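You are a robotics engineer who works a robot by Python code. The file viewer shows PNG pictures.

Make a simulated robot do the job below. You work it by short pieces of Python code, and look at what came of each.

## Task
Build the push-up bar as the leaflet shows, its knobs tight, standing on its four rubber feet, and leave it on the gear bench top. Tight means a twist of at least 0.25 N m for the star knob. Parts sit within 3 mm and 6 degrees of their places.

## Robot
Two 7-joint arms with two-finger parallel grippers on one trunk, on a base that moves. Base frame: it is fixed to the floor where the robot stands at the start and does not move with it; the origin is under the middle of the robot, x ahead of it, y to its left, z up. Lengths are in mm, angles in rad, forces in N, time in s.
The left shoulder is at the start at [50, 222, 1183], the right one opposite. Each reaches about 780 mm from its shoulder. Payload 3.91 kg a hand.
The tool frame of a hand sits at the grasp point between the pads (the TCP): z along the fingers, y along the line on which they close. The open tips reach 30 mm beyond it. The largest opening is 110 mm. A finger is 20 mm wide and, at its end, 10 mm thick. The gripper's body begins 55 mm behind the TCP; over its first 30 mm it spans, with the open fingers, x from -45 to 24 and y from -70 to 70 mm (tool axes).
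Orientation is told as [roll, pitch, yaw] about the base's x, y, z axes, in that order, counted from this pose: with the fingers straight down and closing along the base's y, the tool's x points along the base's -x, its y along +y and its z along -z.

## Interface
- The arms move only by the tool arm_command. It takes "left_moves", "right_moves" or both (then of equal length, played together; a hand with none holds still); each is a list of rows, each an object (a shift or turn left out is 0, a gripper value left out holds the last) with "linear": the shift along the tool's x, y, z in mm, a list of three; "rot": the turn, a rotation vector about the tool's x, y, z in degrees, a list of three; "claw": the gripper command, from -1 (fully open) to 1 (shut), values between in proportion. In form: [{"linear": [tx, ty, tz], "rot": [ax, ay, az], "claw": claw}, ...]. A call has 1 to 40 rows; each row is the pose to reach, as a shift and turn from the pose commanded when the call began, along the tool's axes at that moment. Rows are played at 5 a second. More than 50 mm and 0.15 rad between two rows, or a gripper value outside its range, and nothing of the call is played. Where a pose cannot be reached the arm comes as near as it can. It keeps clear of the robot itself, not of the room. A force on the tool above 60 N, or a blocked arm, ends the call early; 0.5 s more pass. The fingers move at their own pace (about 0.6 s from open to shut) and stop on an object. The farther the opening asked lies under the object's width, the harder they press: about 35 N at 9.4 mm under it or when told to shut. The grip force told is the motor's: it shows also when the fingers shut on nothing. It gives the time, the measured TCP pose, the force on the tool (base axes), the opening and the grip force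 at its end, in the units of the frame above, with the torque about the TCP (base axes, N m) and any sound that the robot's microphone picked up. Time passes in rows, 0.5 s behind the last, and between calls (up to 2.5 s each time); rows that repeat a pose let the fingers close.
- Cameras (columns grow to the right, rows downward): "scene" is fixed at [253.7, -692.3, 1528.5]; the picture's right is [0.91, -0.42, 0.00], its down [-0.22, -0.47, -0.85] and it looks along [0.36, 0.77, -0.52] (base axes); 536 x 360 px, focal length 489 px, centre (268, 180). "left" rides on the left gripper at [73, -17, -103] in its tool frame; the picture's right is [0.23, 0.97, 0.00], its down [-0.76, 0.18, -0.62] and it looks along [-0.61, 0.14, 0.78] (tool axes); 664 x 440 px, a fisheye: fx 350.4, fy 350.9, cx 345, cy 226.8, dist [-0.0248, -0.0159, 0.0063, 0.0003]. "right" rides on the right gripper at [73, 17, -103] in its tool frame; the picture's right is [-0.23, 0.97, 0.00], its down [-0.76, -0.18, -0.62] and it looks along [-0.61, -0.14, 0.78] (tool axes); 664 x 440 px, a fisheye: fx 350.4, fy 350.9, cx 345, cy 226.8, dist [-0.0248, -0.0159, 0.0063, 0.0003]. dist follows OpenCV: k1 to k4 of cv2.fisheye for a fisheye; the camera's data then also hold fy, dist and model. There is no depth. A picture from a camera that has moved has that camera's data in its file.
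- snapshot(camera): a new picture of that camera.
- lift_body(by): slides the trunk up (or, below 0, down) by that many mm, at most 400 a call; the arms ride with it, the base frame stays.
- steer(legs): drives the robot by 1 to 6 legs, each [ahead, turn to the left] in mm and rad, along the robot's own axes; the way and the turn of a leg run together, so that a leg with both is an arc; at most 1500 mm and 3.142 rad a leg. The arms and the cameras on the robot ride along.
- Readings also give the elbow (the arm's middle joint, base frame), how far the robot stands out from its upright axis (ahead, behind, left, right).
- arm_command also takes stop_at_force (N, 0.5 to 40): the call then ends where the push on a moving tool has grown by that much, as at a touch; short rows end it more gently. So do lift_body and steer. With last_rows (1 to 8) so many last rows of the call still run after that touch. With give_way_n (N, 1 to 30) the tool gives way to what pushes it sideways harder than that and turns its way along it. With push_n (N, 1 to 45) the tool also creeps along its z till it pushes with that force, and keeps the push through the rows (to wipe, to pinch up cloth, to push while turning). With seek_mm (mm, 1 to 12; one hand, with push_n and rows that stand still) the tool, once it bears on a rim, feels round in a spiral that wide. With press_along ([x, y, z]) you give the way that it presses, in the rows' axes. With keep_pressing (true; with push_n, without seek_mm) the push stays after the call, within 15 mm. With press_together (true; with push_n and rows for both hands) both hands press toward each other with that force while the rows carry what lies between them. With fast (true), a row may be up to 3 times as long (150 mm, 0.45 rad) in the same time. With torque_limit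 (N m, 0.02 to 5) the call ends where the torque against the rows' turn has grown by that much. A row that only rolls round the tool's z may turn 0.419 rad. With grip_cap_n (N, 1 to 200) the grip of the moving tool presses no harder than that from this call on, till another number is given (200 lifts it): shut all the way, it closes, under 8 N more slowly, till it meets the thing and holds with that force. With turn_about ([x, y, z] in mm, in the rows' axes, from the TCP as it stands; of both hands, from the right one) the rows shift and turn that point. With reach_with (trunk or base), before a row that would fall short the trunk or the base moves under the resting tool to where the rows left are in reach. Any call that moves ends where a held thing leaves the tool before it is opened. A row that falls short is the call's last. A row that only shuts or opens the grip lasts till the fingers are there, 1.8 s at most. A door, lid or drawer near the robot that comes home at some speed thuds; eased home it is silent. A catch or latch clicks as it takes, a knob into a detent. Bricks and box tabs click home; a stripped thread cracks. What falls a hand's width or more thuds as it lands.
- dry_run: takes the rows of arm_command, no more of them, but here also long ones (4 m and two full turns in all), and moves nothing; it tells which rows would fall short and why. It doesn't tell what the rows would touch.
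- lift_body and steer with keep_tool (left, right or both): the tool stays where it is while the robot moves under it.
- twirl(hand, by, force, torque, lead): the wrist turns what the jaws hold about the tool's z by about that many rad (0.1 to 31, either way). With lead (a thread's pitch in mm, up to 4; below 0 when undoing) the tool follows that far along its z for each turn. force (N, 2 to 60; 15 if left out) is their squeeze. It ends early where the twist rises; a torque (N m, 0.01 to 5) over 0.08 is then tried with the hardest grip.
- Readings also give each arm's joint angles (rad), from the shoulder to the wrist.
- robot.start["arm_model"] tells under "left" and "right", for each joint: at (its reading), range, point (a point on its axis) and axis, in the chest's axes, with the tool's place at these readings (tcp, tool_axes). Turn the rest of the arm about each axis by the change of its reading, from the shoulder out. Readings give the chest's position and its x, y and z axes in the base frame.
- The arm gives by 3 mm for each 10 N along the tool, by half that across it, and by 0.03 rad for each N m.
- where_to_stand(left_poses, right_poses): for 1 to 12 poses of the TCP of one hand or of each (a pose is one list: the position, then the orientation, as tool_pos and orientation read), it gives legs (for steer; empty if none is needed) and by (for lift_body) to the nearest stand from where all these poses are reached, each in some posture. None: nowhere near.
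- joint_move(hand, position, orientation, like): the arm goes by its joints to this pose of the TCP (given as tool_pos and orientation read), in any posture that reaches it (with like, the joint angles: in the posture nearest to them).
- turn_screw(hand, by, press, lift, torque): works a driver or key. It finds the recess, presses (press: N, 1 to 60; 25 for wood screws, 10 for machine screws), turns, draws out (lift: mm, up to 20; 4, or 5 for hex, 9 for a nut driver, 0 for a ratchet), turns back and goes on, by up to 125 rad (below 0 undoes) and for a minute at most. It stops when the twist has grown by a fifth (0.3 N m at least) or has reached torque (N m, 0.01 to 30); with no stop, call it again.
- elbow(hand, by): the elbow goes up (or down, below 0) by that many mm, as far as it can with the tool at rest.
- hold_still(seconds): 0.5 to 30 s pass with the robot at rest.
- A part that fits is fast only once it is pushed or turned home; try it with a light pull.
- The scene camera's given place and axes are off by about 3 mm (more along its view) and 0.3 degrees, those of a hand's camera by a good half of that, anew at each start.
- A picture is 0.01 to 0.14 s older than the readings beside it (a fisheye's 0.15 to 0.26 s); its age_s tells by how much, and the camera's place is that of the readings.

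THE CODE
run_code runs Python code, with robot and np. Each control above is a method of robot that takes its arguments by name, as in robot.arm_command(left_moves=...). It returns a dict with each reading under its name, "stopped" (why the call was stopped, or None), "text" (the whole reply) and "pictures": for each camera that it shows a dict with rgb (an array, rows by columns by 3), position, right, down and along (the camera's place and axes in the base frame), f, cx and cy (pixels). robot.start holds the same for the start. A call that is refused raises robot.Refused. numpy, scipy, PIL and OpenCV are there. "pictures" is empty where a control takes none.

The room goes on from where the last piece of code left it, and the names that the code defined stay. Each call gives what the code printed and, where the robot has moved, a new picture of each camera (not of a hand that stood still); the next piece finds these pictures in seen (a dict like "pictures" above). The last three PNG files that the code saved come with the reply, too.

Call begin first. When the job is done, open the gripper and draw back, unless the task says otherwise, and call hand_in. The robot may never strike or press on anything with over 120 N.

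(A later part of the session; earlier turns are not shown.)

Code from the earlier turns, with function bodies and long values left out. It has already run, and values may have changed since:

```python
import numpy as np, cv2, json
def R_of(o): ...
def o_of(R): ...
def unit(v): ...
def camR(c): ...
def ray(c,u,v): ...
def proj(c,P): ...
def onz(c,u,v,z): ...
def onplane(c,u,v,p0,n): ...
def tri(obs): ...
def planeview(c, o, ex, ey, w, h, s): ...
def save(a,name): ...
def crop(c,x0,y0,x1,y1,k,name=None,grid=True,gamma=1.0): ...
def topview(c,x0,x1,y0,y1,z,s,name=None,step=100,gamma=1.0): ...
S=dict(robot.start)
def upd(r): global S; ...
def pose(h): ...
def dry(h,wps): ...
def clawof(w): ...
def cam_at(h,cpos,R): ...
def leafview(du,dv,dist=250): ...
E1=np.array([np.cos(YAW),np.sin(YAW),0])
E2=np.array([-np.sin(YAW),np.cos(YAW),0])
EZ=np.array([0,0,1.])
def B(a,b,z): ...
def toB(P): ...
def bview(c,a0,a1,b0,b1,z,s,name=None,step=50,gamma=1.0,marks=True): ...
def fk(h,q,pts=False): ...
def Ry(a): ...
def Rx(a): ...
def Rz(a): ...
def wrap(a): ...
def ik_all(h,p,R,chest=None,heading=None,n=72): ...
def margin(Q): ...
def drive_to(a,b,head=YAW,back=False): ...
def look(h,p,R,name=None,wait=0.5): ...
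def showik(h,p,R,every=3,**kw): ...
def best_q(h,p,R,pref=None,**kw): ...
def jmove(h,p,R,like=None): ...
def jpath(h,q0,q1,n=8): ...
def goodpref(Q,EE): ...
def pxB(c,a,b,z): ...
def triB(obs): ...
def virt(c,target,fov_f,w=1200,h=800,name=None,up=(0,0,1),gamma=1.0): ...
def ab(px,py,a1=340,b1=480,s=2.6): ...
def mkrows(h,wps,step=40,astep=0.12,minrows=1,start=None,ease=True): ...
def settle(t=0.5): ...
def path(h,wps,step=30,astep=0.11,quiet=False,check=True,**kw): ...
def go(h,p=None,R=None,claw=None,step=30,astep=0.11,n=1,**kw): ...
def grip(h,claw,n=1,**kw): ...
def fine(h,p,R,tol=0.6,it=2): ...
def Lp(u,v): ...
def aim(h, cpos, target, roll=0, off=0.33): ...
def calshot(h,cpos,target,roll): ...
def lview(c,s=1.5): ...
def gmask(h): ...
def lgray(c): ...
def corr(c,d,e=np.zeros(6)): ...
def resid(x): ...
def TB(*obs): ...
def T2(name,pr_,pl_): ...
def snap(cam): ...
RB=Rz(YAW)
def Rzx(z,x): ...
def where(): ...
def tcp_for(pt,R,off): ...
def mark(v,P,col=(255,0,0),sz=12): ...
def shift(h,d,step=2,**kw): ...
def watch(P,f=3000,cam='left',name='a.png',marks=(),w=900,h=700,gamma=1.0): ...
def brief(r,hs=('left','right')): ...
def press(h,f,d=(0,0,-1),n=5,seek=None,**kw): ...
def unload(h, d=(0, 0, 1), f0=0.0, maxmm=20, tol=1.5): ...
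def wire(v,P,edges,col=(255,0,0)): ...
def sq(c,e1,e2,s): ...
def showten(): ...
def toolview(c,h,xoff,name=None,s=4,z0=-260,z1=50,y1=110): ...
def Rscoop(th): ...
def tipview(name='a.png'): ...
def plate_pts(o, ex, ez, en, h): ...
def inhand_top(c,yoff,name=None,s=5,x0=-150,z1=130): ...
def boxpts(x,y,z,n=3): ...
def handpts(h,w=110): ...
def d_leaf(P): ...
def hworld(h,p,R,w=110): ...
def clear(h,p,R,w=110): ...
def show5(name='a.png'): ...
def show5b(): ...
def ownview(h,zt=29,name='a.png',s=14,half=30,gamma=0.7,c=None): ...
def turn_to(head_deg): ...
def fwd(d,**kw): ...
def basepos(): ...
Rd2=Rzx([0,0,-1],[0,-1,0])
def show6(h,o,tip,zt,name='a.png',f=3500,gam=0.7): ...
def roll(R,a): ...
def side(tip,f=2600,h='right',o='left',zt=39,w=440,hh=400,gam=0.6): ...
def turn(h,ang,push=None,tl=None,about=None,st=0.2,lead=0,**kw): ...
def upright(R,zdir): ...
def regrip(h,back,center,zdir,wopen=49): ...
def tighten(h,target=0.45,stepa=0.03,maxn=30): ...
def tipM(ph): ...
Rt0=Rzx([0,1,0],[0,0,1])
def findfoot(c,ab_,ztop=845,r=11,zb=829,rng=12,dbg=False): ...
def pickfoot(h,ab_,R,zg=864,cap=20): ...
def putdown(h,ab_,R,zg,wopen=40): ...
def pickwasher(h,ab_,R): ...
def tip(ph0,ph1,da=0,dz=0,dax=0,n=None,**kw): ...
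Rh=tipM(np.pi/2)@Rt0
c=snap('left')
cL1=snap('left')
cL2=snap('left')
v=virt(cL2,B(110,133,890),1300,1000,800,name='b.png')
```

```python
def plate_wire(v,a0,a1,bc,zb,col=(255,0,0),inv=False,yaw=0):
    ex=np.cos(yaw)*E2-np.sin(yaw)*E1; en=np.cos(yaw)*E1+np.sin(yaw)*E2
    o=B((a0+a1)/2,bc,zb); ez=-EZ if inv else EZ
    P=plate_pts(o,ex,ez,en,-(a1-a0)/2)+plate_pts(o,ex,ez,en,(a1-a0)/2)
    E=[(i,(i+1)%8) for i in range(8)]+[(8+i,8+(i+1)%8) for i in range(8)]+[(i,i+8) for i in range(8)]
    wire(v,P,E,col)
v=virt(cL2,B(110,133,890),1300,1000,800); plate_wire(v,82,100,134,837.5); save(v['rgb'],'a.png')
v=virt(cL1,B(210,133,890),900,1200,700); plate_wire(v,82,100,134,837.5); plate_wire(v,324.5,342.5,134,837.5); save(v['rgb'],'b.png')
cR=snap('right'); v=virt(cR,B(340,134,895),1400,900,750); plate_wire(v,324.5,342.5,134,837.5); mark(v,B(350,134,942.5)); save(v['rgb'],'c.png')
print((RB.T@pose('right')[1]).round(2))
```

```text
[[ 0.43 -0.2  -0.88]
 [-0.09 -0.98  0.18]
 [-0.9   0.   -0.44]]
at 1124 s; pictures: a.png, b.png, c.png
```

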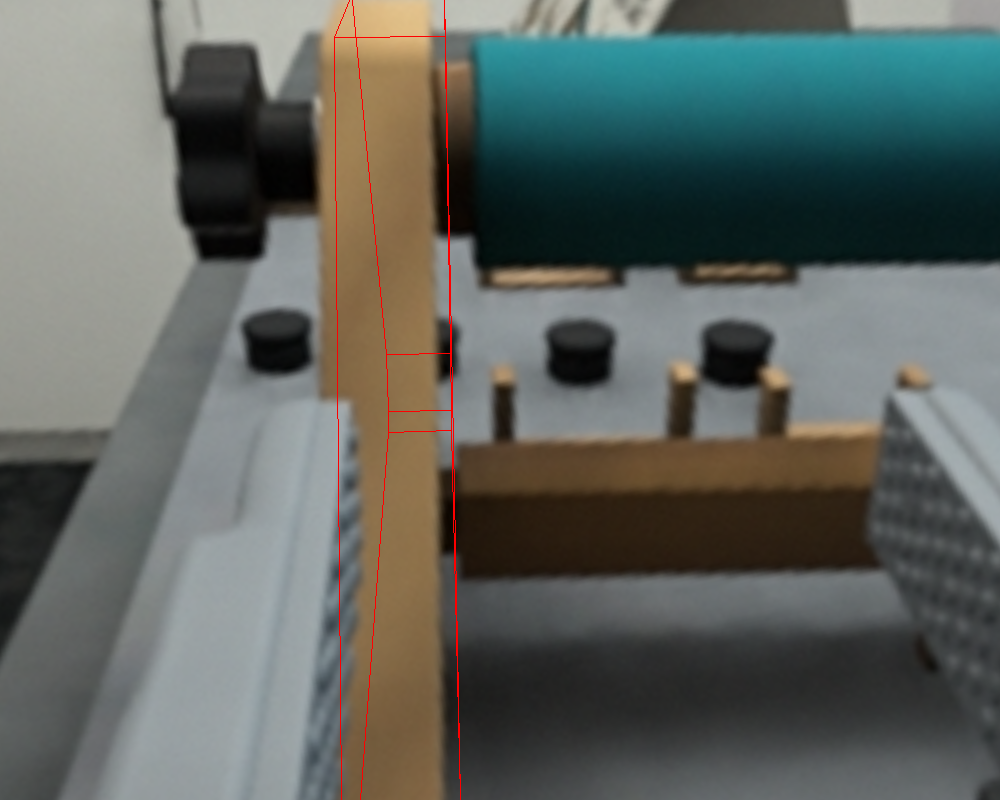

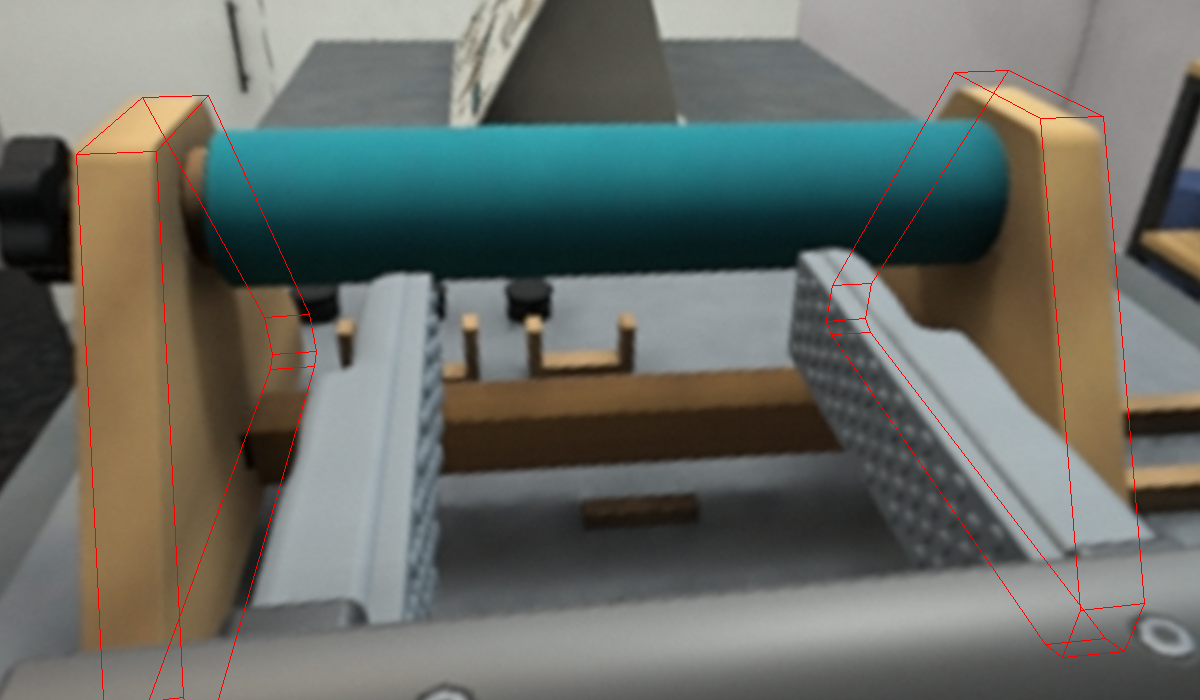

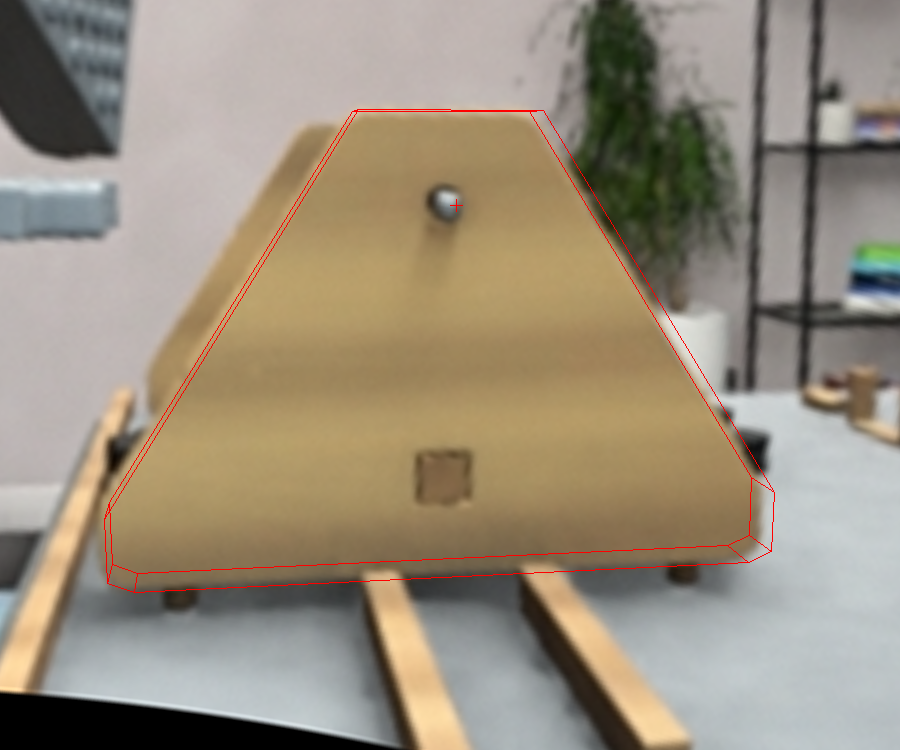

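```python
go('left',B(89,10,905),Rt0,claw=clawof(50),step=15,quiet=True)
go('left',B(89,84,899),Rt0,step=5,stop_at_force=3); settle()
fine('left',B(89,84,899),Rt0)
print(np.round(S['left_joint angles'],2), toB(S['left_elbow']))
Rk0=Rzx([-1,0,0],[0,0,1])
for nm,p,R in [('knob',B(385,132,942),Rk0),('washer',B(263,50,862),Rd2),('push',B(365,132,912),Rzx([-1,0,-1],[-1,0,1]))]:
    Q,EE=ik_all('right',p,R,n=24); print(nm)
    for q,e in zip(Q,EE): print(q.round(2),toB(e),round(float(margin(q[None])[0]),2))
print(np.round(S['right_joint angles'],2))
```

```text
left B [ 88.1  84.6 900.6] z [-0.003  1.     0.005] x [ 0.003 -0.005  1.   ] F [-0.1 -1.1  0.4] T [-0.    0.03  0.01] w 49.8 g 0.1
left at [ 87.2  82.2 899.2] err [-1.8 -1.8  0.2] [ 0.002 -0.002 -0.002]
[ 0.35  0.92 -1.14  2.   -1.03 -1.01 -1.27] [-136.8 -266.8  986.1]
knob
[ 0.5   0.11  0.04  1.23  1.65 -1.61  1.74] [ 563.3 -155.1  914.5] 0.4
[ 0.52 -0.04  0.25  1.23  1.44 -1.76  1.73] [ 523.8 -150.9  916.2] 0.25
[ 0.58 -0.18  0.48  1.23  1.22 -1.91  1.69] [ 486.5 -142.4  927.1] 0.1
[ 1.6   0.5  -2.54  1.23 -2.25 -1.23  0.63] [ 658.8  -44.1 1154.8] 0.03
[ 1.48  0.61 -2.26  1.23 -2.5  -1.13  0.75] [ 684.4  -59.4 1128.4] 0.31
[ 1.32  0.68 -1.95  1.23 -2.79 -1.05  0.91] [ 701.2  -76.5 1096.7] 0.07
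[ 0.77  0.63 -0.95  1.23  2.6  -1.1   1.42] [ 691.3 -127.4  992.3] 0.26
[ 0.64  0.52 -0.66  1.23  2.33 -1.19  1.55] [ 668.6 -140.4  962.3] 0.53
[ 0.56  0.4  -0.41  1.23  2.09 -1.32  1.65] [ 638.2 -149.7  938.4] 0.69
[ 0.51  0.25 -0.18  1.23  1.87 -1.46  1.71] [ 602.3 -154.7  922. ] 0.55
[ 0.5   0.11  0.04  1.23 -1.49  1.61 -1.41] [ 563.3 -155.1  914.5] 0.4
[ 0.52 -0.04  0.25  1.23 -1.7   1.76 -1.41] [ 523.8 -150.9  916.2] 0.25
[ 0.58 -0.18  0.48  1.23 -1.93  1.91 -1.45] [ 486.5 -142.4  927.1] 0.1
[ 1.6   0.5  -2.54  1.23  0.9   1.23 -2.51] [ 658.8  -44.1 1154.8] 0.03
[ 1.48  0.61 -2.26  1.23  0.64  1.13 -2.39] [ 684.4  -59.4 1128.4] 0.31
[ 1.32  0.68 -1.95  1.23  0.35  1.05 -2.24] [ 701.2  -76.5 1096.7] 0.62
[ 1.13  0.71 -1.61  1.23  0.05  1.02 -2.06] [ 708.2  -94.4 1061.9] 0.94
[ 0.94  0.69 -1.27  1.23 -0.25  1.04 -1.88] [ 704.8 -111.7 1026.3] 0.97
[ 0.77  0.63 -0.95  1.23 -0.54  1.1  -1.72] [ 691.3 -127.4  992.3] 0.91
[ 0.64  0.52 -0.66  1.23 -0.81  1.19 -1.59] [ 668.6 -140.4  962.3] 0.81
[ 0.56  0.4  -0.41  1.23 -1.05  1.32 -1.5 ] [ 638.2 -149.7  938.4] 0.69
[ 0.51  0.25 -0.18  1.23 -1.28  1.46 -1.43] [ 602.3 -154.7  922. ] 0.55
washer
[ 1.91 -0.2  -2.45  1.42  2.24 -0.79  1.2 ] [ 455.9  -41.2 1246.5] 0.12
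[ 1.79 -0.08 -2.26  1.42  1.97 -0.94  1.32] [ 487.4  -26.8 1216.7] 0.3
[ 1.65  0.02 -2.06  1.42  1.74 -1.1   1.38] [ 512.7  -19.3 1179.3] 0.42
[ 1.5   0.08 -1.86  1.42  1.54 -1.27  1.39] [ 530.1  -19.2 1137. ] 0.48
[ 1.33  0.11 -1.64  1.42  1.35 -1.44  1.37] [ 538.4  -26.6 1092.6] 0.51
[ 1.16  0.1  -1.42  1.42  1.16 -1.61  1.31] [ 537.   -41.  1049.2] 0.4
[ 1.    0.06 -1.2   1.42  0.95 -1.76  1.23] [ 526.   -61.3 1009.7] 0.25
[ 0.85 -0.02 -1.    1.42  0.72 -1.89  1.11] [506.2 -86.1 976.8] 0.12
[ 0.72 -0.12 -0.81  1.42  0.47 -1.98  0.96] [ 479.  -113.9  952.8] 0.02
[ 1.91 -0.2  -2.45  1.42 -0.9   0.79 -1.94] [ 455.9  -41.2 1246.5] 0.12
[ 1.79 -0.08 -2.26  1.42 -1.17  0.94 -1.82] [ 487.4  -26.8 1216.7] 0.3
[ 1.65  0.02 -2.06  1.42 -1.4   1.1  -1.77] [ 512.7  -19.3 1179.3] 0.42
[ 1.5   0.08 -1.86  1.42 -1.6   1.27 -1.75] [ 530.1  -19.2 1137. ] 0.48
[ 1.33  0.11 -1.64  1.42 -1.79  1.44 -1.77] [ 538.4  -26.6 1092.6] 0.51
[ 1.16  0.1  -1.42  1.42 -1.99  1.61 -1.83] [ 537.   -41.  1049.2] 0.4
[ 1.    0.06 -1.2   1.42 -2.19  1.76 -1.91] [ 526.   -61.3 1009.7] 0.25
[ 0.85 -0.02 -1.    1.42 -2.42  1.89 -2.03] [506.2 -86.1 976.8] 0.12
[ 0.72 -0.12 -0.81  1.42 -2.67  1.98 -2.19] [ 479.  -113.9  952.8] 0.02
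push
[ 0.6  -0.04 -0.02  1.45  0.8  -1.86  1.97] [ 516.9 -131.9  930.5] 0.14
[ 0.62 -0.21  0.18  1.45  0.56 -1.97  1.82] [ 470.7 -133.9  937.6] 0.03
[ 1.7   0.56 -2.19  1.45  2.7  -0.63  1.74] [ 672.6  -51.5 1186.5] 0.16
[ 1.52  0.64 -1.88  1.45  2.33 -0.74  1.97] [ 690.3  -61.1 1144.3] 0.53
[ 1.3   0.67 -1.55  1.45  2.04 -0.88  2.11] [ 696.2  -72.4 1099.3] 0.82
[ 1.09  0.64 -1.23  1.45  1.8  -1.04  2.18] [ 689.9  -84.7 1054.6] 0.82
[ 0.91  0.55 -0.93  1.45  1.6  -1.22  2.21] [ 671.9  -97.1 1013.3] 0.79
[ 0.77  0.43 -0.66  1.45  1.41 -1.39  2.2 ] [ 643.4 -108.7  978.1] 0.61
[ 0.68  0.29 -0.43  1.45  1.22 -1.57  2.15] [ 606.3 -118.8  951.5] 0.44
[ 0.62  0.13 -0.22  1.45  1.02 -1.72  2.08] [ 563.1 -126.7  935.3] 0.28
[ 0.6  -0.04 -0.02  1.45 -2.34  1.86 -1.18] [ 516.9 -131.9  930.5] 0.14
[ 0.62 -0.21  0.18  1.45 -2.58  1.97 -1.32] [ 470.7 -133.9  937.6] 0.03
[ 1.84  0.45 -2.45  1.45  0.    0.59 -1.7 ] [ 644.4  -44.2 1223.1] 0.11
[ 1.7   0.56 -2.19  1.45 -0.44  0.63 -1.4 ] [ 672.6  -51.5 1186.5] 0.38
[ 1.52  0.64 -1.88  1.45 -0.81  0.74 -1.17] [ 690.3  -61.1 1144.3] 0.68
[ 1.3   0.67 -1.55  1.45 -1.1   0.88 -1.03] [ 696.2  -72.4 1099.3] 1.01
[ 1.09  0.64 -1.23  1.45 -1.34  1.04 -0.96] [ 689.9  -84.7 1054.6] 0.96
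[ 0.91  0.55 -0.93  1.45 -1.54  1.22 -0.93] [ 671.9  -97.1 1013.3] 0.79
[ 0.77  0.43 -0.66  1.45 -1.73  1.39 -0.94] [ 643.4 -108.7  978.1] 0.61
[ 0.68  0.29 -0.43  1.45 -1.92  1.57 -0.99] [ 606.3 -118.8  951.5] 0.44
[ 0.62  0.13 -0.22  1.45 -2.12  1.72 -1.07] [ 563.1 -126.7  935.3] 0.28
[ 1.61  1.24 -1.97  1.43  2.87 -1.05 -1.73]
at 1132 s; pictures: scene, left
```

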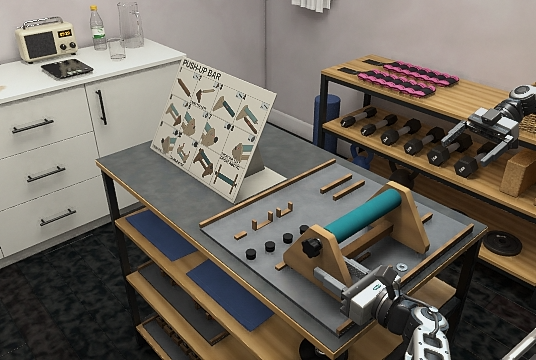

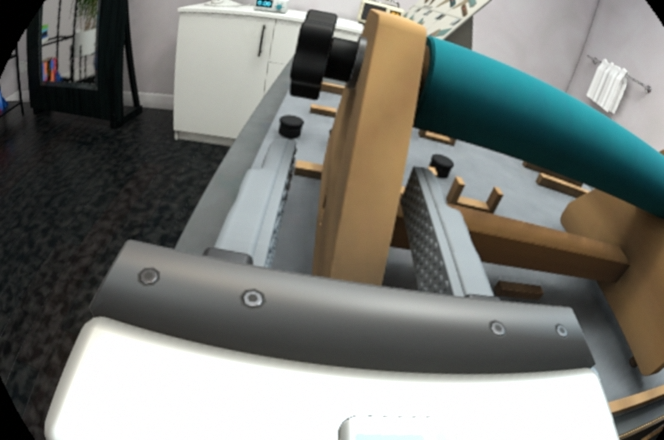

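```python
shift('left',[1.5,1,0],step=1,quiet=True)
grip('left',clawof(26),n=2); grip('left',1,n=6,grip_cap_n=15); grip('left',1,n=4,grip_cap_n=200); brief(settle(),('left',))
Rp=Rzx([-1,0,-1],[-1,0,1]); pp=B(460,132,1000)
qref=np.array([1.2,0.66,-1.4,1.45,1.9,-0.96,2.15])
def near_q(h,p,R,qref,w=(1,1,1,1,1,1,1)):
    Q,EE=ik_all(h,p,R,n=144); i=np.argmin((((Q-qref)*np.array(w))**2).sum(1)); return Q[i]
q=near_q('right',pp,Rp,qref); print(q.round(2)); jpath('right',S['right_joint angles'],q)
```

```text
left B [ 89.7  84.  900.5] z [-0.     1.     0.002] x [-0.004 -0.002  1.   ] F [-0.2  1.1 -1.2] T [-0.04 -0.02  0.01] w 26.2 g 0.0
left B [ 89.9  83.9 900.4] z [-0.     1.     0.001] x [-0.    -0.001  1.   ] F [-0.1 -0.4 -0.9] T [0.01 0.09 0.04] w 18.2 g 13.6
left B [ 90.   83.9 900.4] z [-0.002  1.     0.001] x [-0.    -0.001  1.   ] F [-0.4 -0.6  0.6] T [ 0.08 -0.01  0.01] w 17.5 g 35.3
left B [ 90.   83.9 900.4] z [0.004 1.    0.001] x [-0.    -0.001  1.   ] F [-0.8  1.   0.1] T [-0.05  0.04 -0.06] w 17.5 g 34.9
[ 1.29  0.89 -1.26  1.52  2.05 -1.2   2.1 ]
[601.3 112.6 979.5] [ 807.4 -190.5 1161.3] [-0.88  0.18 -0.44]
[576.5 113.5 981.7] [ 800.6 -176.8 1157.9] [-0.87  0.11 -0.49]
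[553.4 114.5 983.5] [ 793.1 -163.7 1153.3] [-0.84  0.05 -0.53]
[531.8 116.  985.4] [ 785.  -151.5 1147.5] [-0.82  0.01 -0.58]
[511.7 118.4 987.7] [ 776.5 -140.  1140.7] [-0.79 -0.02 -0.62]
[493.  121.7 990.7] [ 767.4 -129.5 1132.9] [-0.76 -0.03 -0.65]
[475.7 126.3 994.7] [ 757.9 -119.9 1124.2] [-0.73 -0.02 -0.68]
[459.9 132.  999.9] [ 748.1 -111.5 1114.6] [-0.71  0.   -0.71]
at 1137 s; pictures: scene, left
```

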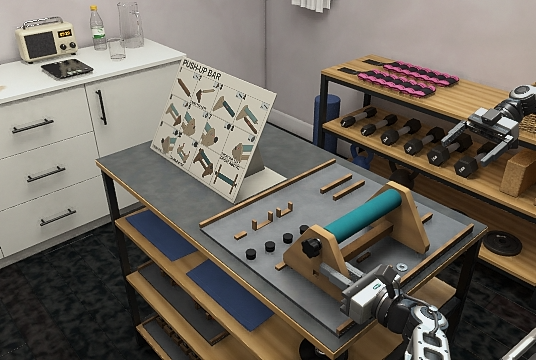

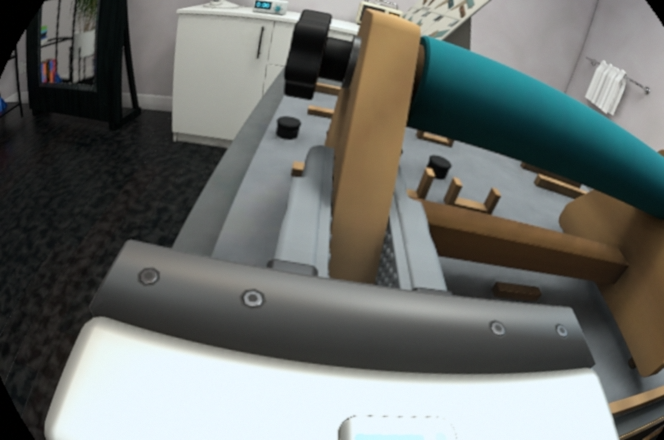

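```python
jmove('right',pp,Rp,like=q)
go('right',B(392,132,907),Rp,claw=clawof(8),step=20)
r=shift('right',[-32,0,0],step=1,stop_at_force=6); brief(settle())
```

```text
right B [459.6 132.1 998.9] z [-0.709 -0.    -0.705] x [-0.705 -0.     0.709] F [ 0.5 -0.8  0.3] T [-0.01  0.   -0.01] w 109.6 g 0.0
[ 1.27  0.89 -1.23  1.52  2.03 -1.21  2.11] elbow [ 747.5 -110.3 1109.5]
right B [392.4 134.2 907.7] z [-0.709 -0.003 -0.705] x [-0.705 -0.001  0.709] F [-0.2 -0.3 -0.7] T [-0.01 -0.02 -0.01] w 8.4 g 0.1
right B [362.2 131.5 907.7] z [-0.704  0.    -0.71 ] x [-0.71   0.001  0.704] F [ 1.1 -0.3  0.3] T [ 0.   -0.03 -0.03] w 8.4 g 0.0
   t 1151.0 | stopped in row 32 (right hand): the force on the tool changed by as much as was asked; the commanded pose now lies on the row's line, as far along as the tool got
left B [ 88.8  84.2 898.8] z [-0.001  1.     0.005] x [ 0.001 -0.005  1.   ] F [-0.8  0.1 -0.6] T [0.   0.07 0.12] w 17.5 g 35.6
right B [362.3 131.4 907.6] z [-0.704  0.    -0.71 ] x [-0.71   0.001  0.704] F [ 0.6 -0.2  0.4] T [-0.04 -0.03  0.  ] w 8.4 g 0.1
at 1152 s; pictures: scene, right, left
```

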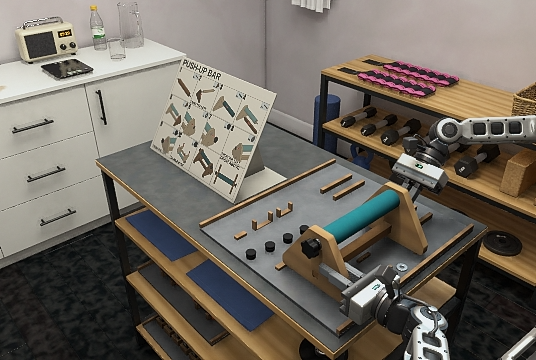

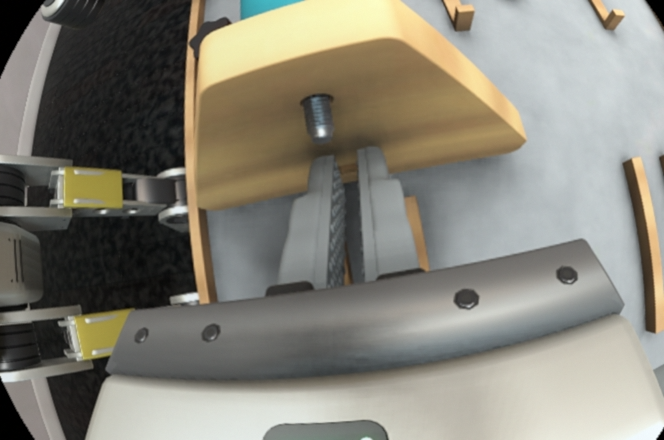

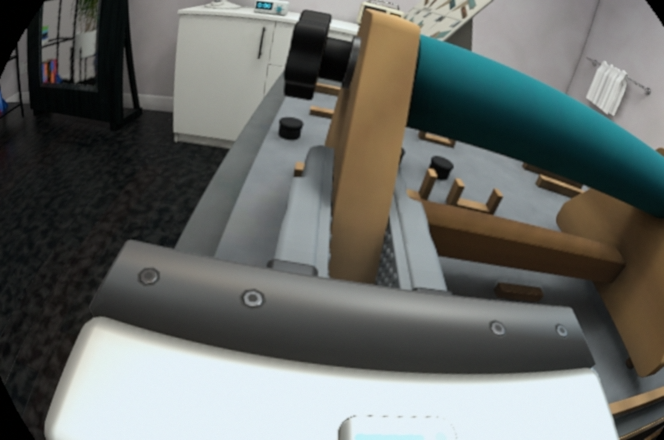

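```python
r=press('right',12,d=(-1,0,0),n=10); brief(r,('left',))
shift('right',[14,0,0],step=3); 
cR1=snap('right'); v=virt(cR1,B(343,132,942),2200,700,600); mark(v,B(348,132,942.5)); a1=v['rgb']; vR1=v
cl=snap('left'); v=virt(cl,B(200,132,900),600,1000,600,name='b.png')
go('right',B(420,132,915),Rzx([-1,0,-0.3],[0,0,1]),step=15)
cR2=snap('right'); v=virt(cR2,B(343,132,942),3500,700,600); mark(v,B(348,132,942.5)); vR2=v
save(np.hstack([a1,v['rgb']]),'a.png')
```

```text
right B [358.7 133.1 907.7] z [-0.695  0.003 -0.719] x [-0.719  0.005  0.695] F [11.9  1.2 -0.2] T [ 0.05 -0.16  0.04] w 8.3 g 0.1
left B [ 85.8  85.3 898.7] z [-0.01   1.     0.002] x [ 0.    -0.002  1.   ] F [-8.7 -1.8 -0.8] T [ 0.03 -0.05  0.14] w 17.5 g 35.2
right B [364.8 131.7 909.6] z [-0.703  0.002 -0.712] x [-0.712  0.001  0.703] F [0.5 0.  0.2] T [ 0.01 -0.04 -0.03] w 8.3 g 0.0
right B [422.1 131.8 912.1] z [-0.958  0.001 -0.287] x [-0.287  0.002  0.958] F [-0.2 -0.1 -0.2] T [0.   0.   0.03] w 8.3 g 0.1
at 1157 s; pictures: scene, right, left, b.png, a.png
```

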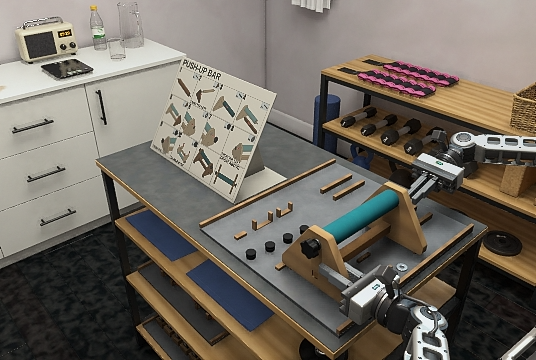

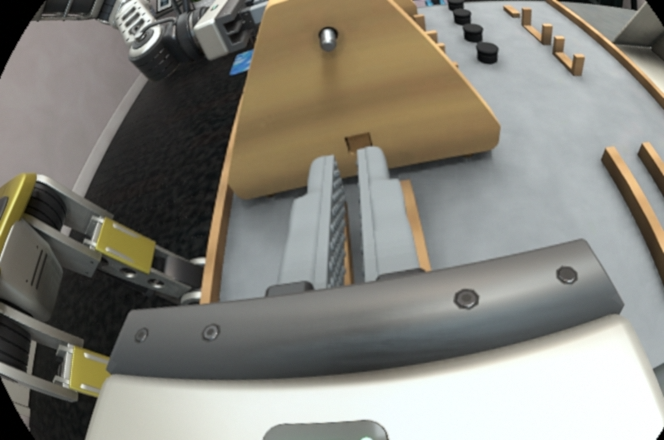

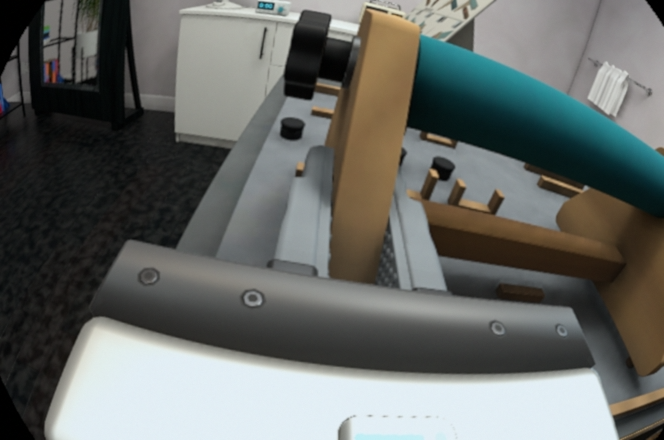

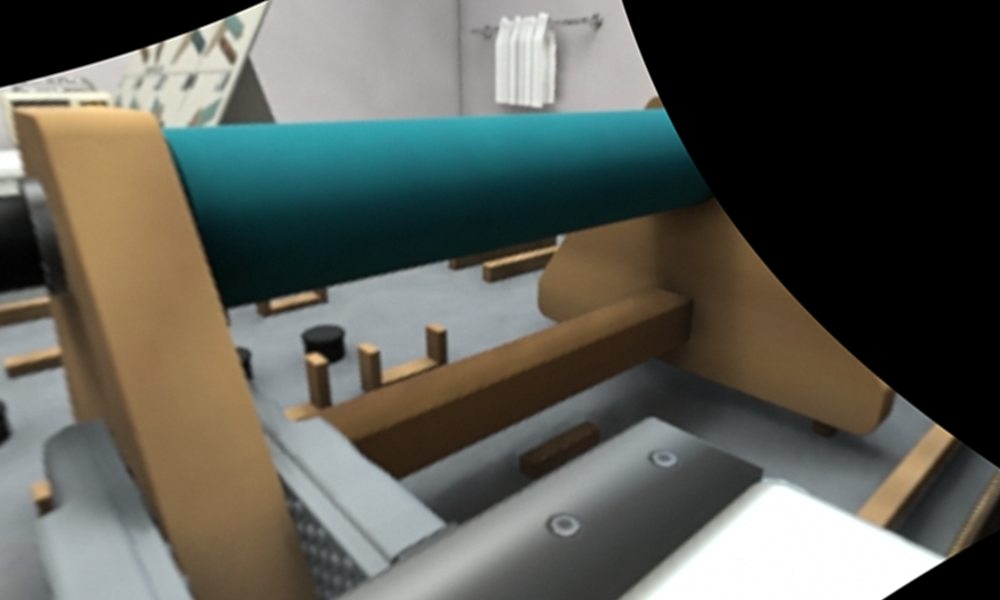

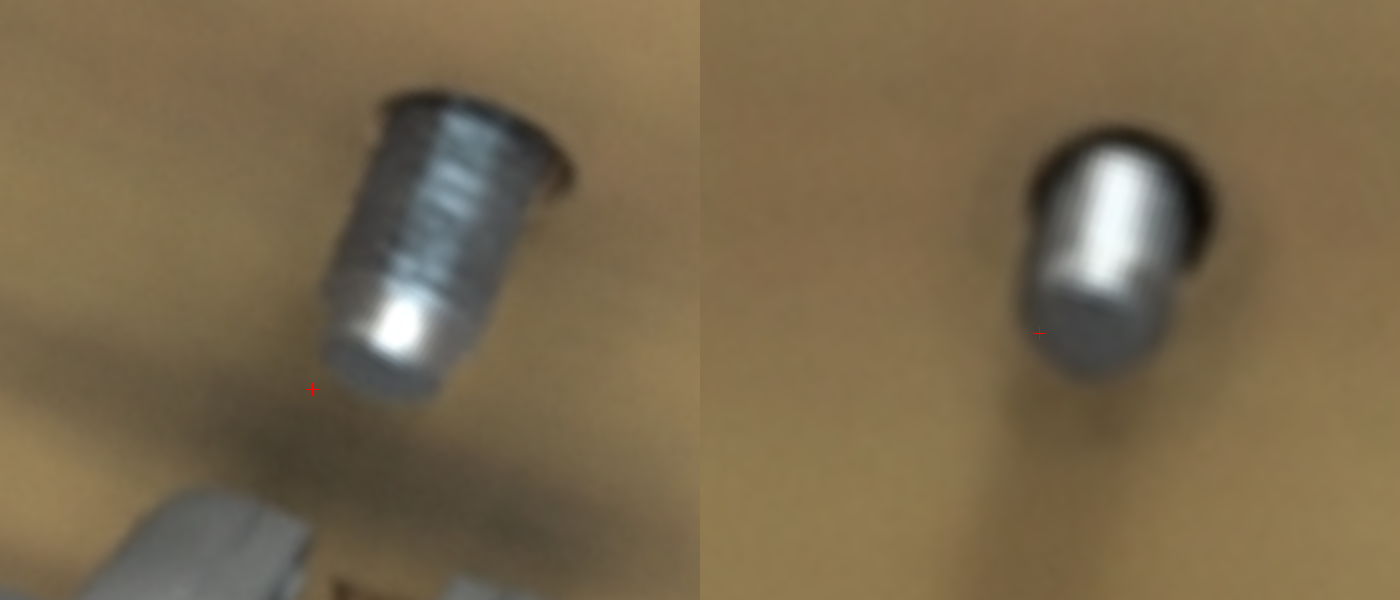

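```python
try:
    t=tri([(vR1,(380,372)),(vR2,(392,340))]); print(t)
except Exception as e: print(e)
grip('left',clawof(26),n=2); grip('left',clawof(50),n=2)
go('left',B(88,20,903),Rt0,step=8,quiet=True,stop_at_force=4)
go('left',B(40,-30,940),Rt0,step=20)
# frame model for clearance
def framepts(a2=80,bc=133,zb=837.5,inv=False):
    P=[]
    s=-1 if inv else 1
    for a0 in (a2,a2+18,a2+238,a2+256):
        for z in np.arange(0,131,4):
            hw=95 if z<21 else 95-70*(z-21)/109
            for x in np.r_[np.arange(-hw,hw,4),hw]: P.append([a0,bc+x,zb+s*z])
    for a in np.arange(a2+18,a2+238,4):
        for t in np.arange(0,6.28,0.3): P.append([a,bc+21*np.cos(t),zb+s*105+21*np.sin(t)])
        for x in(-11,0,11):
            for z in (17,28,39): P.append([a,bc+x,zb+s*z])
    return np.array([B(*p) for p in P])
from scipy.spatial import cKDTree
def handpts2(h,w): return np.vstack([handpts(h,w),boxpts((-24,24),(-70,70),(-70,-55),5)])
def fclear(h,p,R,w,FP): return cKDTree(FP).query(handpts2(h,w)@R.T+p)[0].min()
FP=framepts()
for ang in range(-90,91,15):
    R=roll(Rd2,np.radians(ang)); print(ang,(RB.T@R[:,1]).round(2),round(fclear('right',B(263,50.5,859),R,40,FP),1),round(fclear('right',B(205.5,46,868),R,50,FP),1))
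```

```text
not enough values to unpack (expected 3, got 2)
left B [ 89.7  84.8 898.9] z [-0.005  1.     0.002] x [ 0.001 -0.002  1.   ] F [-0.2 -0.5 -0.7] T [-0.06  0.01 -0.05] w 25.8 g 0.0
left B [ 89.4  84.8 898.8] z [-0.005  1.     0.002] x [ 0.001 -0.002  1.   ] F [ 0.5 -0.4  0.6] T [-0.02 -0.03 -0.02] w 50.0 g 0.0
left B [ 41.3 -30.1 941.5] z [0.006 1.    0.002] x [ 0.002 -0.002  1.   ] F [ 1.  -1.  -0.4] T [ 0.   -0.02  0.  ] w 50.0 g 0.0
-90 [-0. -1.  0.] 2.6 2.2
-75 [-0.26 -0.97  0.  ] 1.3 2.0
-60 [-0.5  -0.87  0.  ] 1.0 1.2
-45 [-0.71 -0.71  0.  ] 2.0 1.2
-30 [-0.87 -0.5   0.  ] 0.5 10.5
-15 [-0.97 -0.26  0.  ] 6.4 17.4
0 [-1. -0.  0.] 2.4 20.4
15 [-0.97  0.26  0.  ] 11.9 17.5
30 [-0.87  0.5   0.  ] 8.9 10.6
45 [-0.71  0.71  0.  ] 1.3 1.6
60 [-0.5   0.87  0.  ] 1.2 1.7
75 [-0.26  0.97  0.  ] 1.5 1.8
90 [-0.  1.  0.] 2.6 2.2
at 1164 s; pictures: scene, left
```

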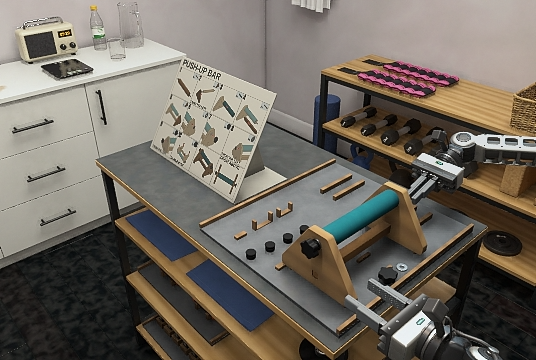

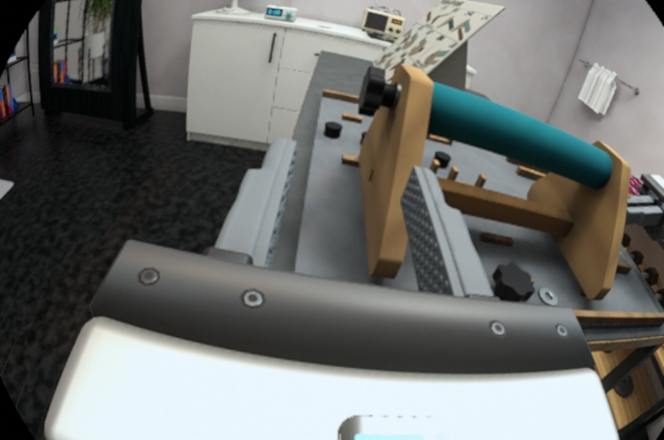

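```python
TIP,res=tri([(vR1,380,372),(vR2,392,340)]); print(toB(TIP),res)
c=snap('left'); p,R=c['tp'],c['tR']
for uv in [(128,241),(575,308),(91,314),(595,365)]:
    d=R.T@ray(c,*uv); o=R.T@(c['position']-p)
    print(uv,[ (o+d*(z-o[2])/d[2]).round(1) for z in (-55,-68)])
def frame_sd(P,a2=80,bc=133,zb=837.5,inv=False):
    Q=(np.array(P)-B(0,0,0))@RB; a=Q[:,0]-a2; x=np.abs(Q[:,1]-bc); z=(Q[:,2]-zb)*(-1 if inv else 1)
    n=unit(np.array([109.,70.])); d2=np.max([x-95,z-130,-z,(x-95)*n[0]+(z-21)*n[1]],0)
    def ext(d2,da): return np.where((d2>0)&(da>0),np.hypot(d2,da),np.maximum(d2,da))
    D=[ext(d2,np.abs(a-9)-9),ext(d2,np.abs(a-247)-9),ext(np.hypot(x,z-105)-21,np.abs(a-128)-110),ext(np.maximum(x,np.abs(z-28))-11,np.abs(a-128)-110),ext(np.hypot(x,z-105)-20,np.abs(a+12)-12)]
    return np.min(D,0)
def dense(x,y,z,s=3):
    g=[np.linspace(l,h,max(2,int((h-l)/s)+1)) for l,h in (x,y,z)]
    return np.stack(np.meshgrid(*g),-1).reshape(-1,3)
def handd(h,w,yr=62):
    cy=17 if h=='right' else -17
    P=[dense((-10,10),(w/2,w/2+10),(0,30)),dense((-10,10),(-w/2-10,-w/2),(0,30)),dense((-12,12),(w/2,w/2+15),(-55,0)),dense((-12,12),(-w/2-15,-w/2),(-55,0)),
       dense((-24,24),(-yr,yr),(-68,-55)),dense((-24,24),(-53,53),(-102,-68),5),dense((-46,-24),(-20,20),(-94,-55)),dense((55,98),(cy-24,cy+24),(-135,-88),5)]
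    P.append(np.array([[38*np.cos(t),38*np.sin(t),z] for t in np.arange(0,6.28,0.3) for z in np.arange(-230,-100,8)]))
    return np.vstack(P)
for ang in (-10,0,5,10,15):
    R=roll(Rd2,np.radians(ang)); print(ang,[round(frame_sd(handd('right',34,yr)@R.T+B(263,b,859)).min(),1) for yr in (62,70) for b in (50.5,46)])
bview(snap('left'),170,350,10,130,831,5,name='a.png',step=10)
```

```text
[345.6 134.4 941.1] [0.1 0.1]
(128, 241) [array([ 21. , -56.1, -55. ]), array([ 35. , -46.4, -68. ])]
(575, 308) [array([ 21.2,  59.8, -55. ]), array([ 35.1,  38.7, -68. ])]
(91, 314) [array([-16.2, -80.4, -55. ]), array([  7.6, -64.3, -68. ])]
(595, 365) [array([-14. , 109.4, -55. ]), array([  9.2,  75.2, -68. ])]
-10 [np.float64(-2.9), np.float64(-2.4), np.float64(-8.2), np.float64(-6.9)]
0 [np.float64(-0.7), np.float64(3.1), np.float64(-0.7), np.float64(3.1)]
5 [np.float64(3.2), np.float64(7.0), np.float64(3.4), np.float64(7.1)]
10 [np.float64(7.1), np.float64(10.8), np.float64(7.1), np.float64(10.9)]
15 [np.float64(10.8), np.float64(14.4), np.float64(10.7), np.float64(14.5)]
at 1164 s; pictures: a.png
```

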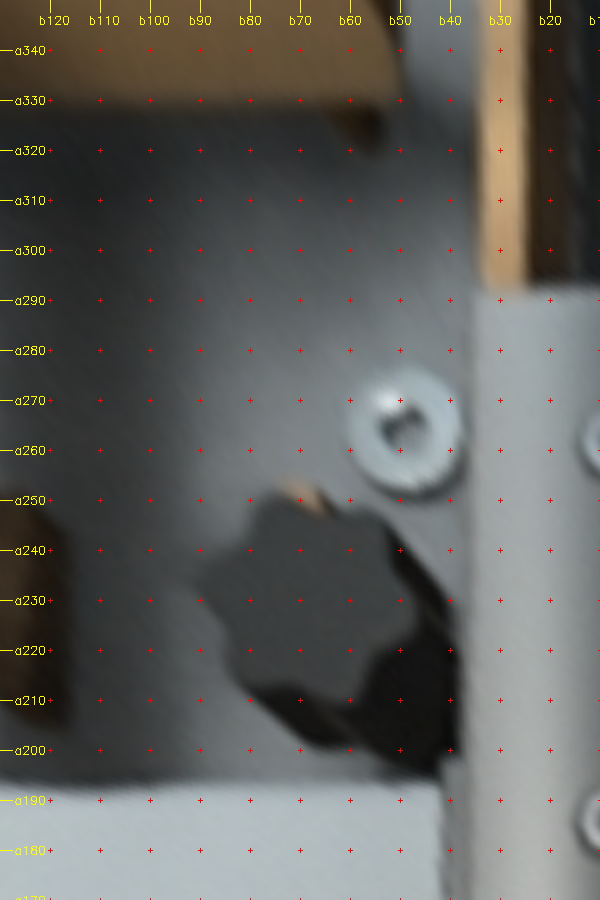

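```python
Rw=roll(Rd2,np.radians(8))
go('right',B(440,110,1010),Rzx([-1,0,-0.8],[0,0,1]),step=25,quiet=True)
go('right',B(300,40,1030),Rw,claw=clawof(32),step=25,astep=0.12); print(np.round(S['right_joint angles'],2),toB(S['right_elbow']))
go('right',B(258,40,960),Rw,step=20,quiet=True)
go('right',B(261,46,895),Rw,step=10,stop_at_force=3); settle()
c=snap('right'); bview(c,220,310,10,90,831,9,name='a.png',step=10,gamma=0.8)
clear('right',B(263,47,859),Rw,32)
```

```text
right B [ 299.4   39.9 1028.7] z [ 0.001 -0.002 -1.   ] x [-0.135 -0.991  0.002] F [ 0.5 -0.2  0. ] T [-0.01 -0.05  0.  ] w 32.5 g 0.1
[ 1.59  0.24 -1.42  1.62  1.6  -1.72  1.56] [ 579.   -18.4 1173.2]
right B [261.7  45.6 894.5] z [ 0.    -0.004 -1.   ] x [-0.145 -0.989  0.004] F [ 0.3  0.2 -0.9] T [0.01 0.01 0.  ] w 32.5 g 0.1
clear: leaflet 393 lowest 829 other hand 122
at 1175 s; pictures: scene, right, left, a.png
```

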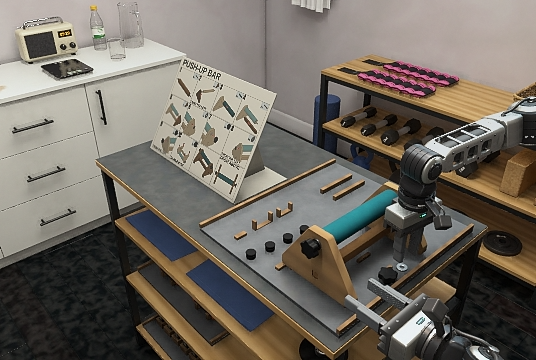

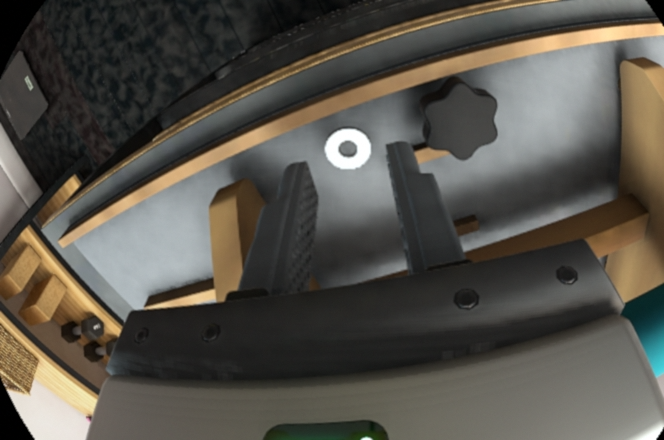

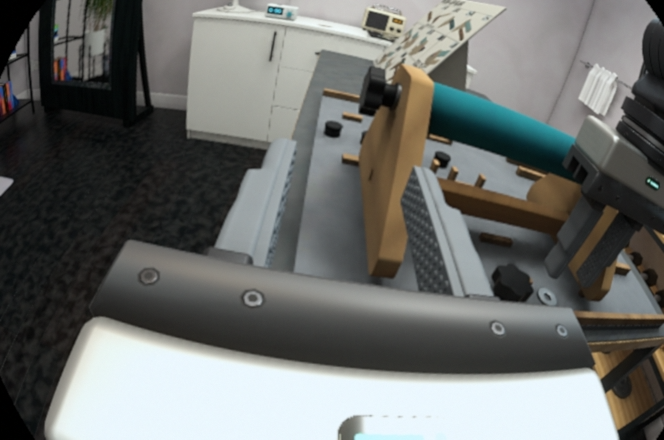

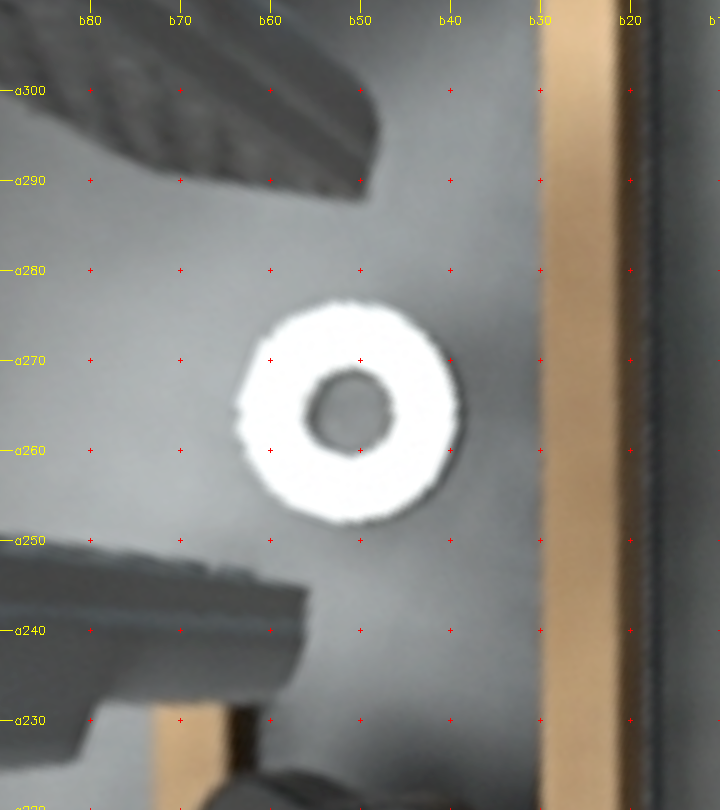

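```python
Rw=roll(Rd2,np.radians(5.5))
a=pickwasher('right',(263.9,48),Rw); save(a,'a.png'); brief(settle(),('right',))
```

```text
right at [265.   48.6 872.4] err [1.1 0.6 0.4] [-0.005 -0.002 -0.007]
right B [264.2  47.7 857.8] z [ 0.    -0.005 -1.   ] x [-0.103 -0.995  0.005] F [-0.2  0.2  0.4] T [ 0.01 -0.01  0.  ] w 32.5 g 0.2
   t 1182.4 | stopped in row 16 (right hand): the force on the tool changed by as much as was asked; the commanded pose now lies on the row's line, as far along as the tool got
right B [264.7  48.1 858.5] z [ 0.    -0.005 -1.   ] x [-0.103 -0.995  0.005] F [0.  0.5 0.2] T [0.02 0.02 0.07] w 32.5 g 0.1
at 1183 s; pictures: scene, right, a.png
```

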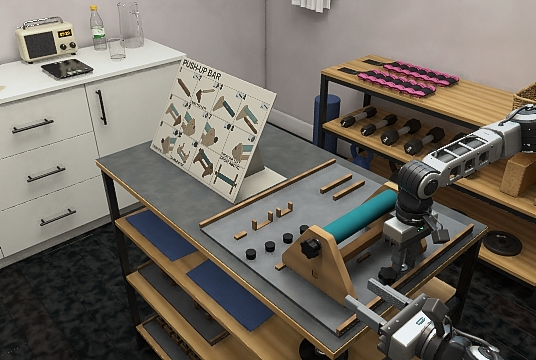

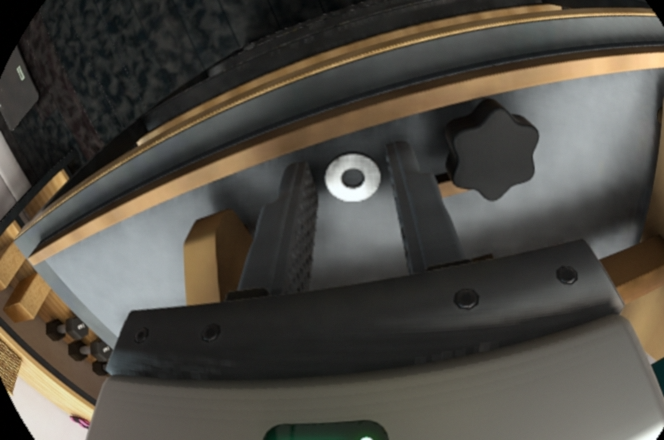

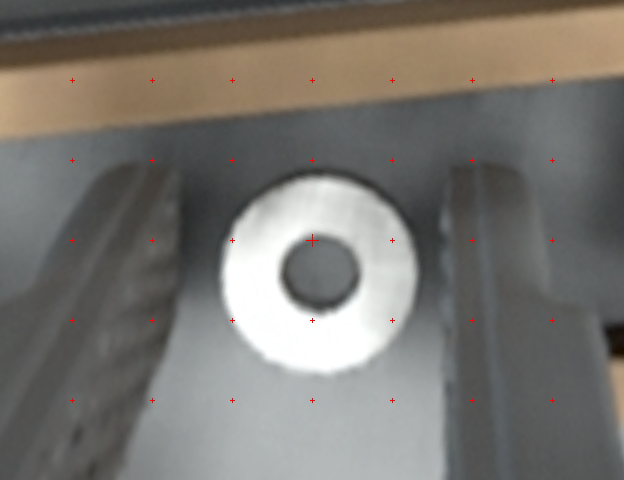

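```python
shift('right',[0,0,1.5],step=1,quiet=True)
shift('right',[-0.5,1.3,0],step=0.7,quiet=True)
shift('right',[0,0,-6],step=1,stop_at_force=2.5); settle()
shift('right',[0,0,-1.2],step=0.6)
grip('right',1,n=6,grip_cap_n=20); settle()
a=ownview('right',name=None,s=8)
shift('right',[0,0,12],step=2); settle()
b=ownview('right',name=None,s=8); save(np.hstack([a,b]),'a.png')
```

```text
right B [265.1  48.3 859.2] z [ 0.001 -0.003 -1.   ] x [-0.103 -0.995  0.003] F [-0.1  0.3  0.3] T [0.01 0.01 0.02] w 32.5 g 0.0
   t 1186.5 | stopped in row 5 (right hand): the force on the tool changed by as much as was asked; the commanded pose now lies on the row's line, as far along as the tool got
right B [265.   48.3 859.2] z [ 0.001 -0.003 -1.   ] x [-0.103 -0.995  0.003] F [-0.7 -1.5  2.1] T [-0.   -0.04  0.01] w 32.5 g 0.1
right B [264.8  48.2 859.2] z [ 0.     0.001 -1.   ] x [-0.101 -0.995 -0.001] F [0.3 0.2 2.8] T [ 0.01 -0.06  0.03] w 21.4 g 19.7
right B [264.3  49.6 870.4] z [ 0.     0.001 -1.   ] x [-0.101 -0.995 -0.001] F [ 0.2 -0.5  0.4] T [-0.    0.02  0.  ] w 21.4 g 20.3
at 1192 s; pictures: scene, right, a.png
```

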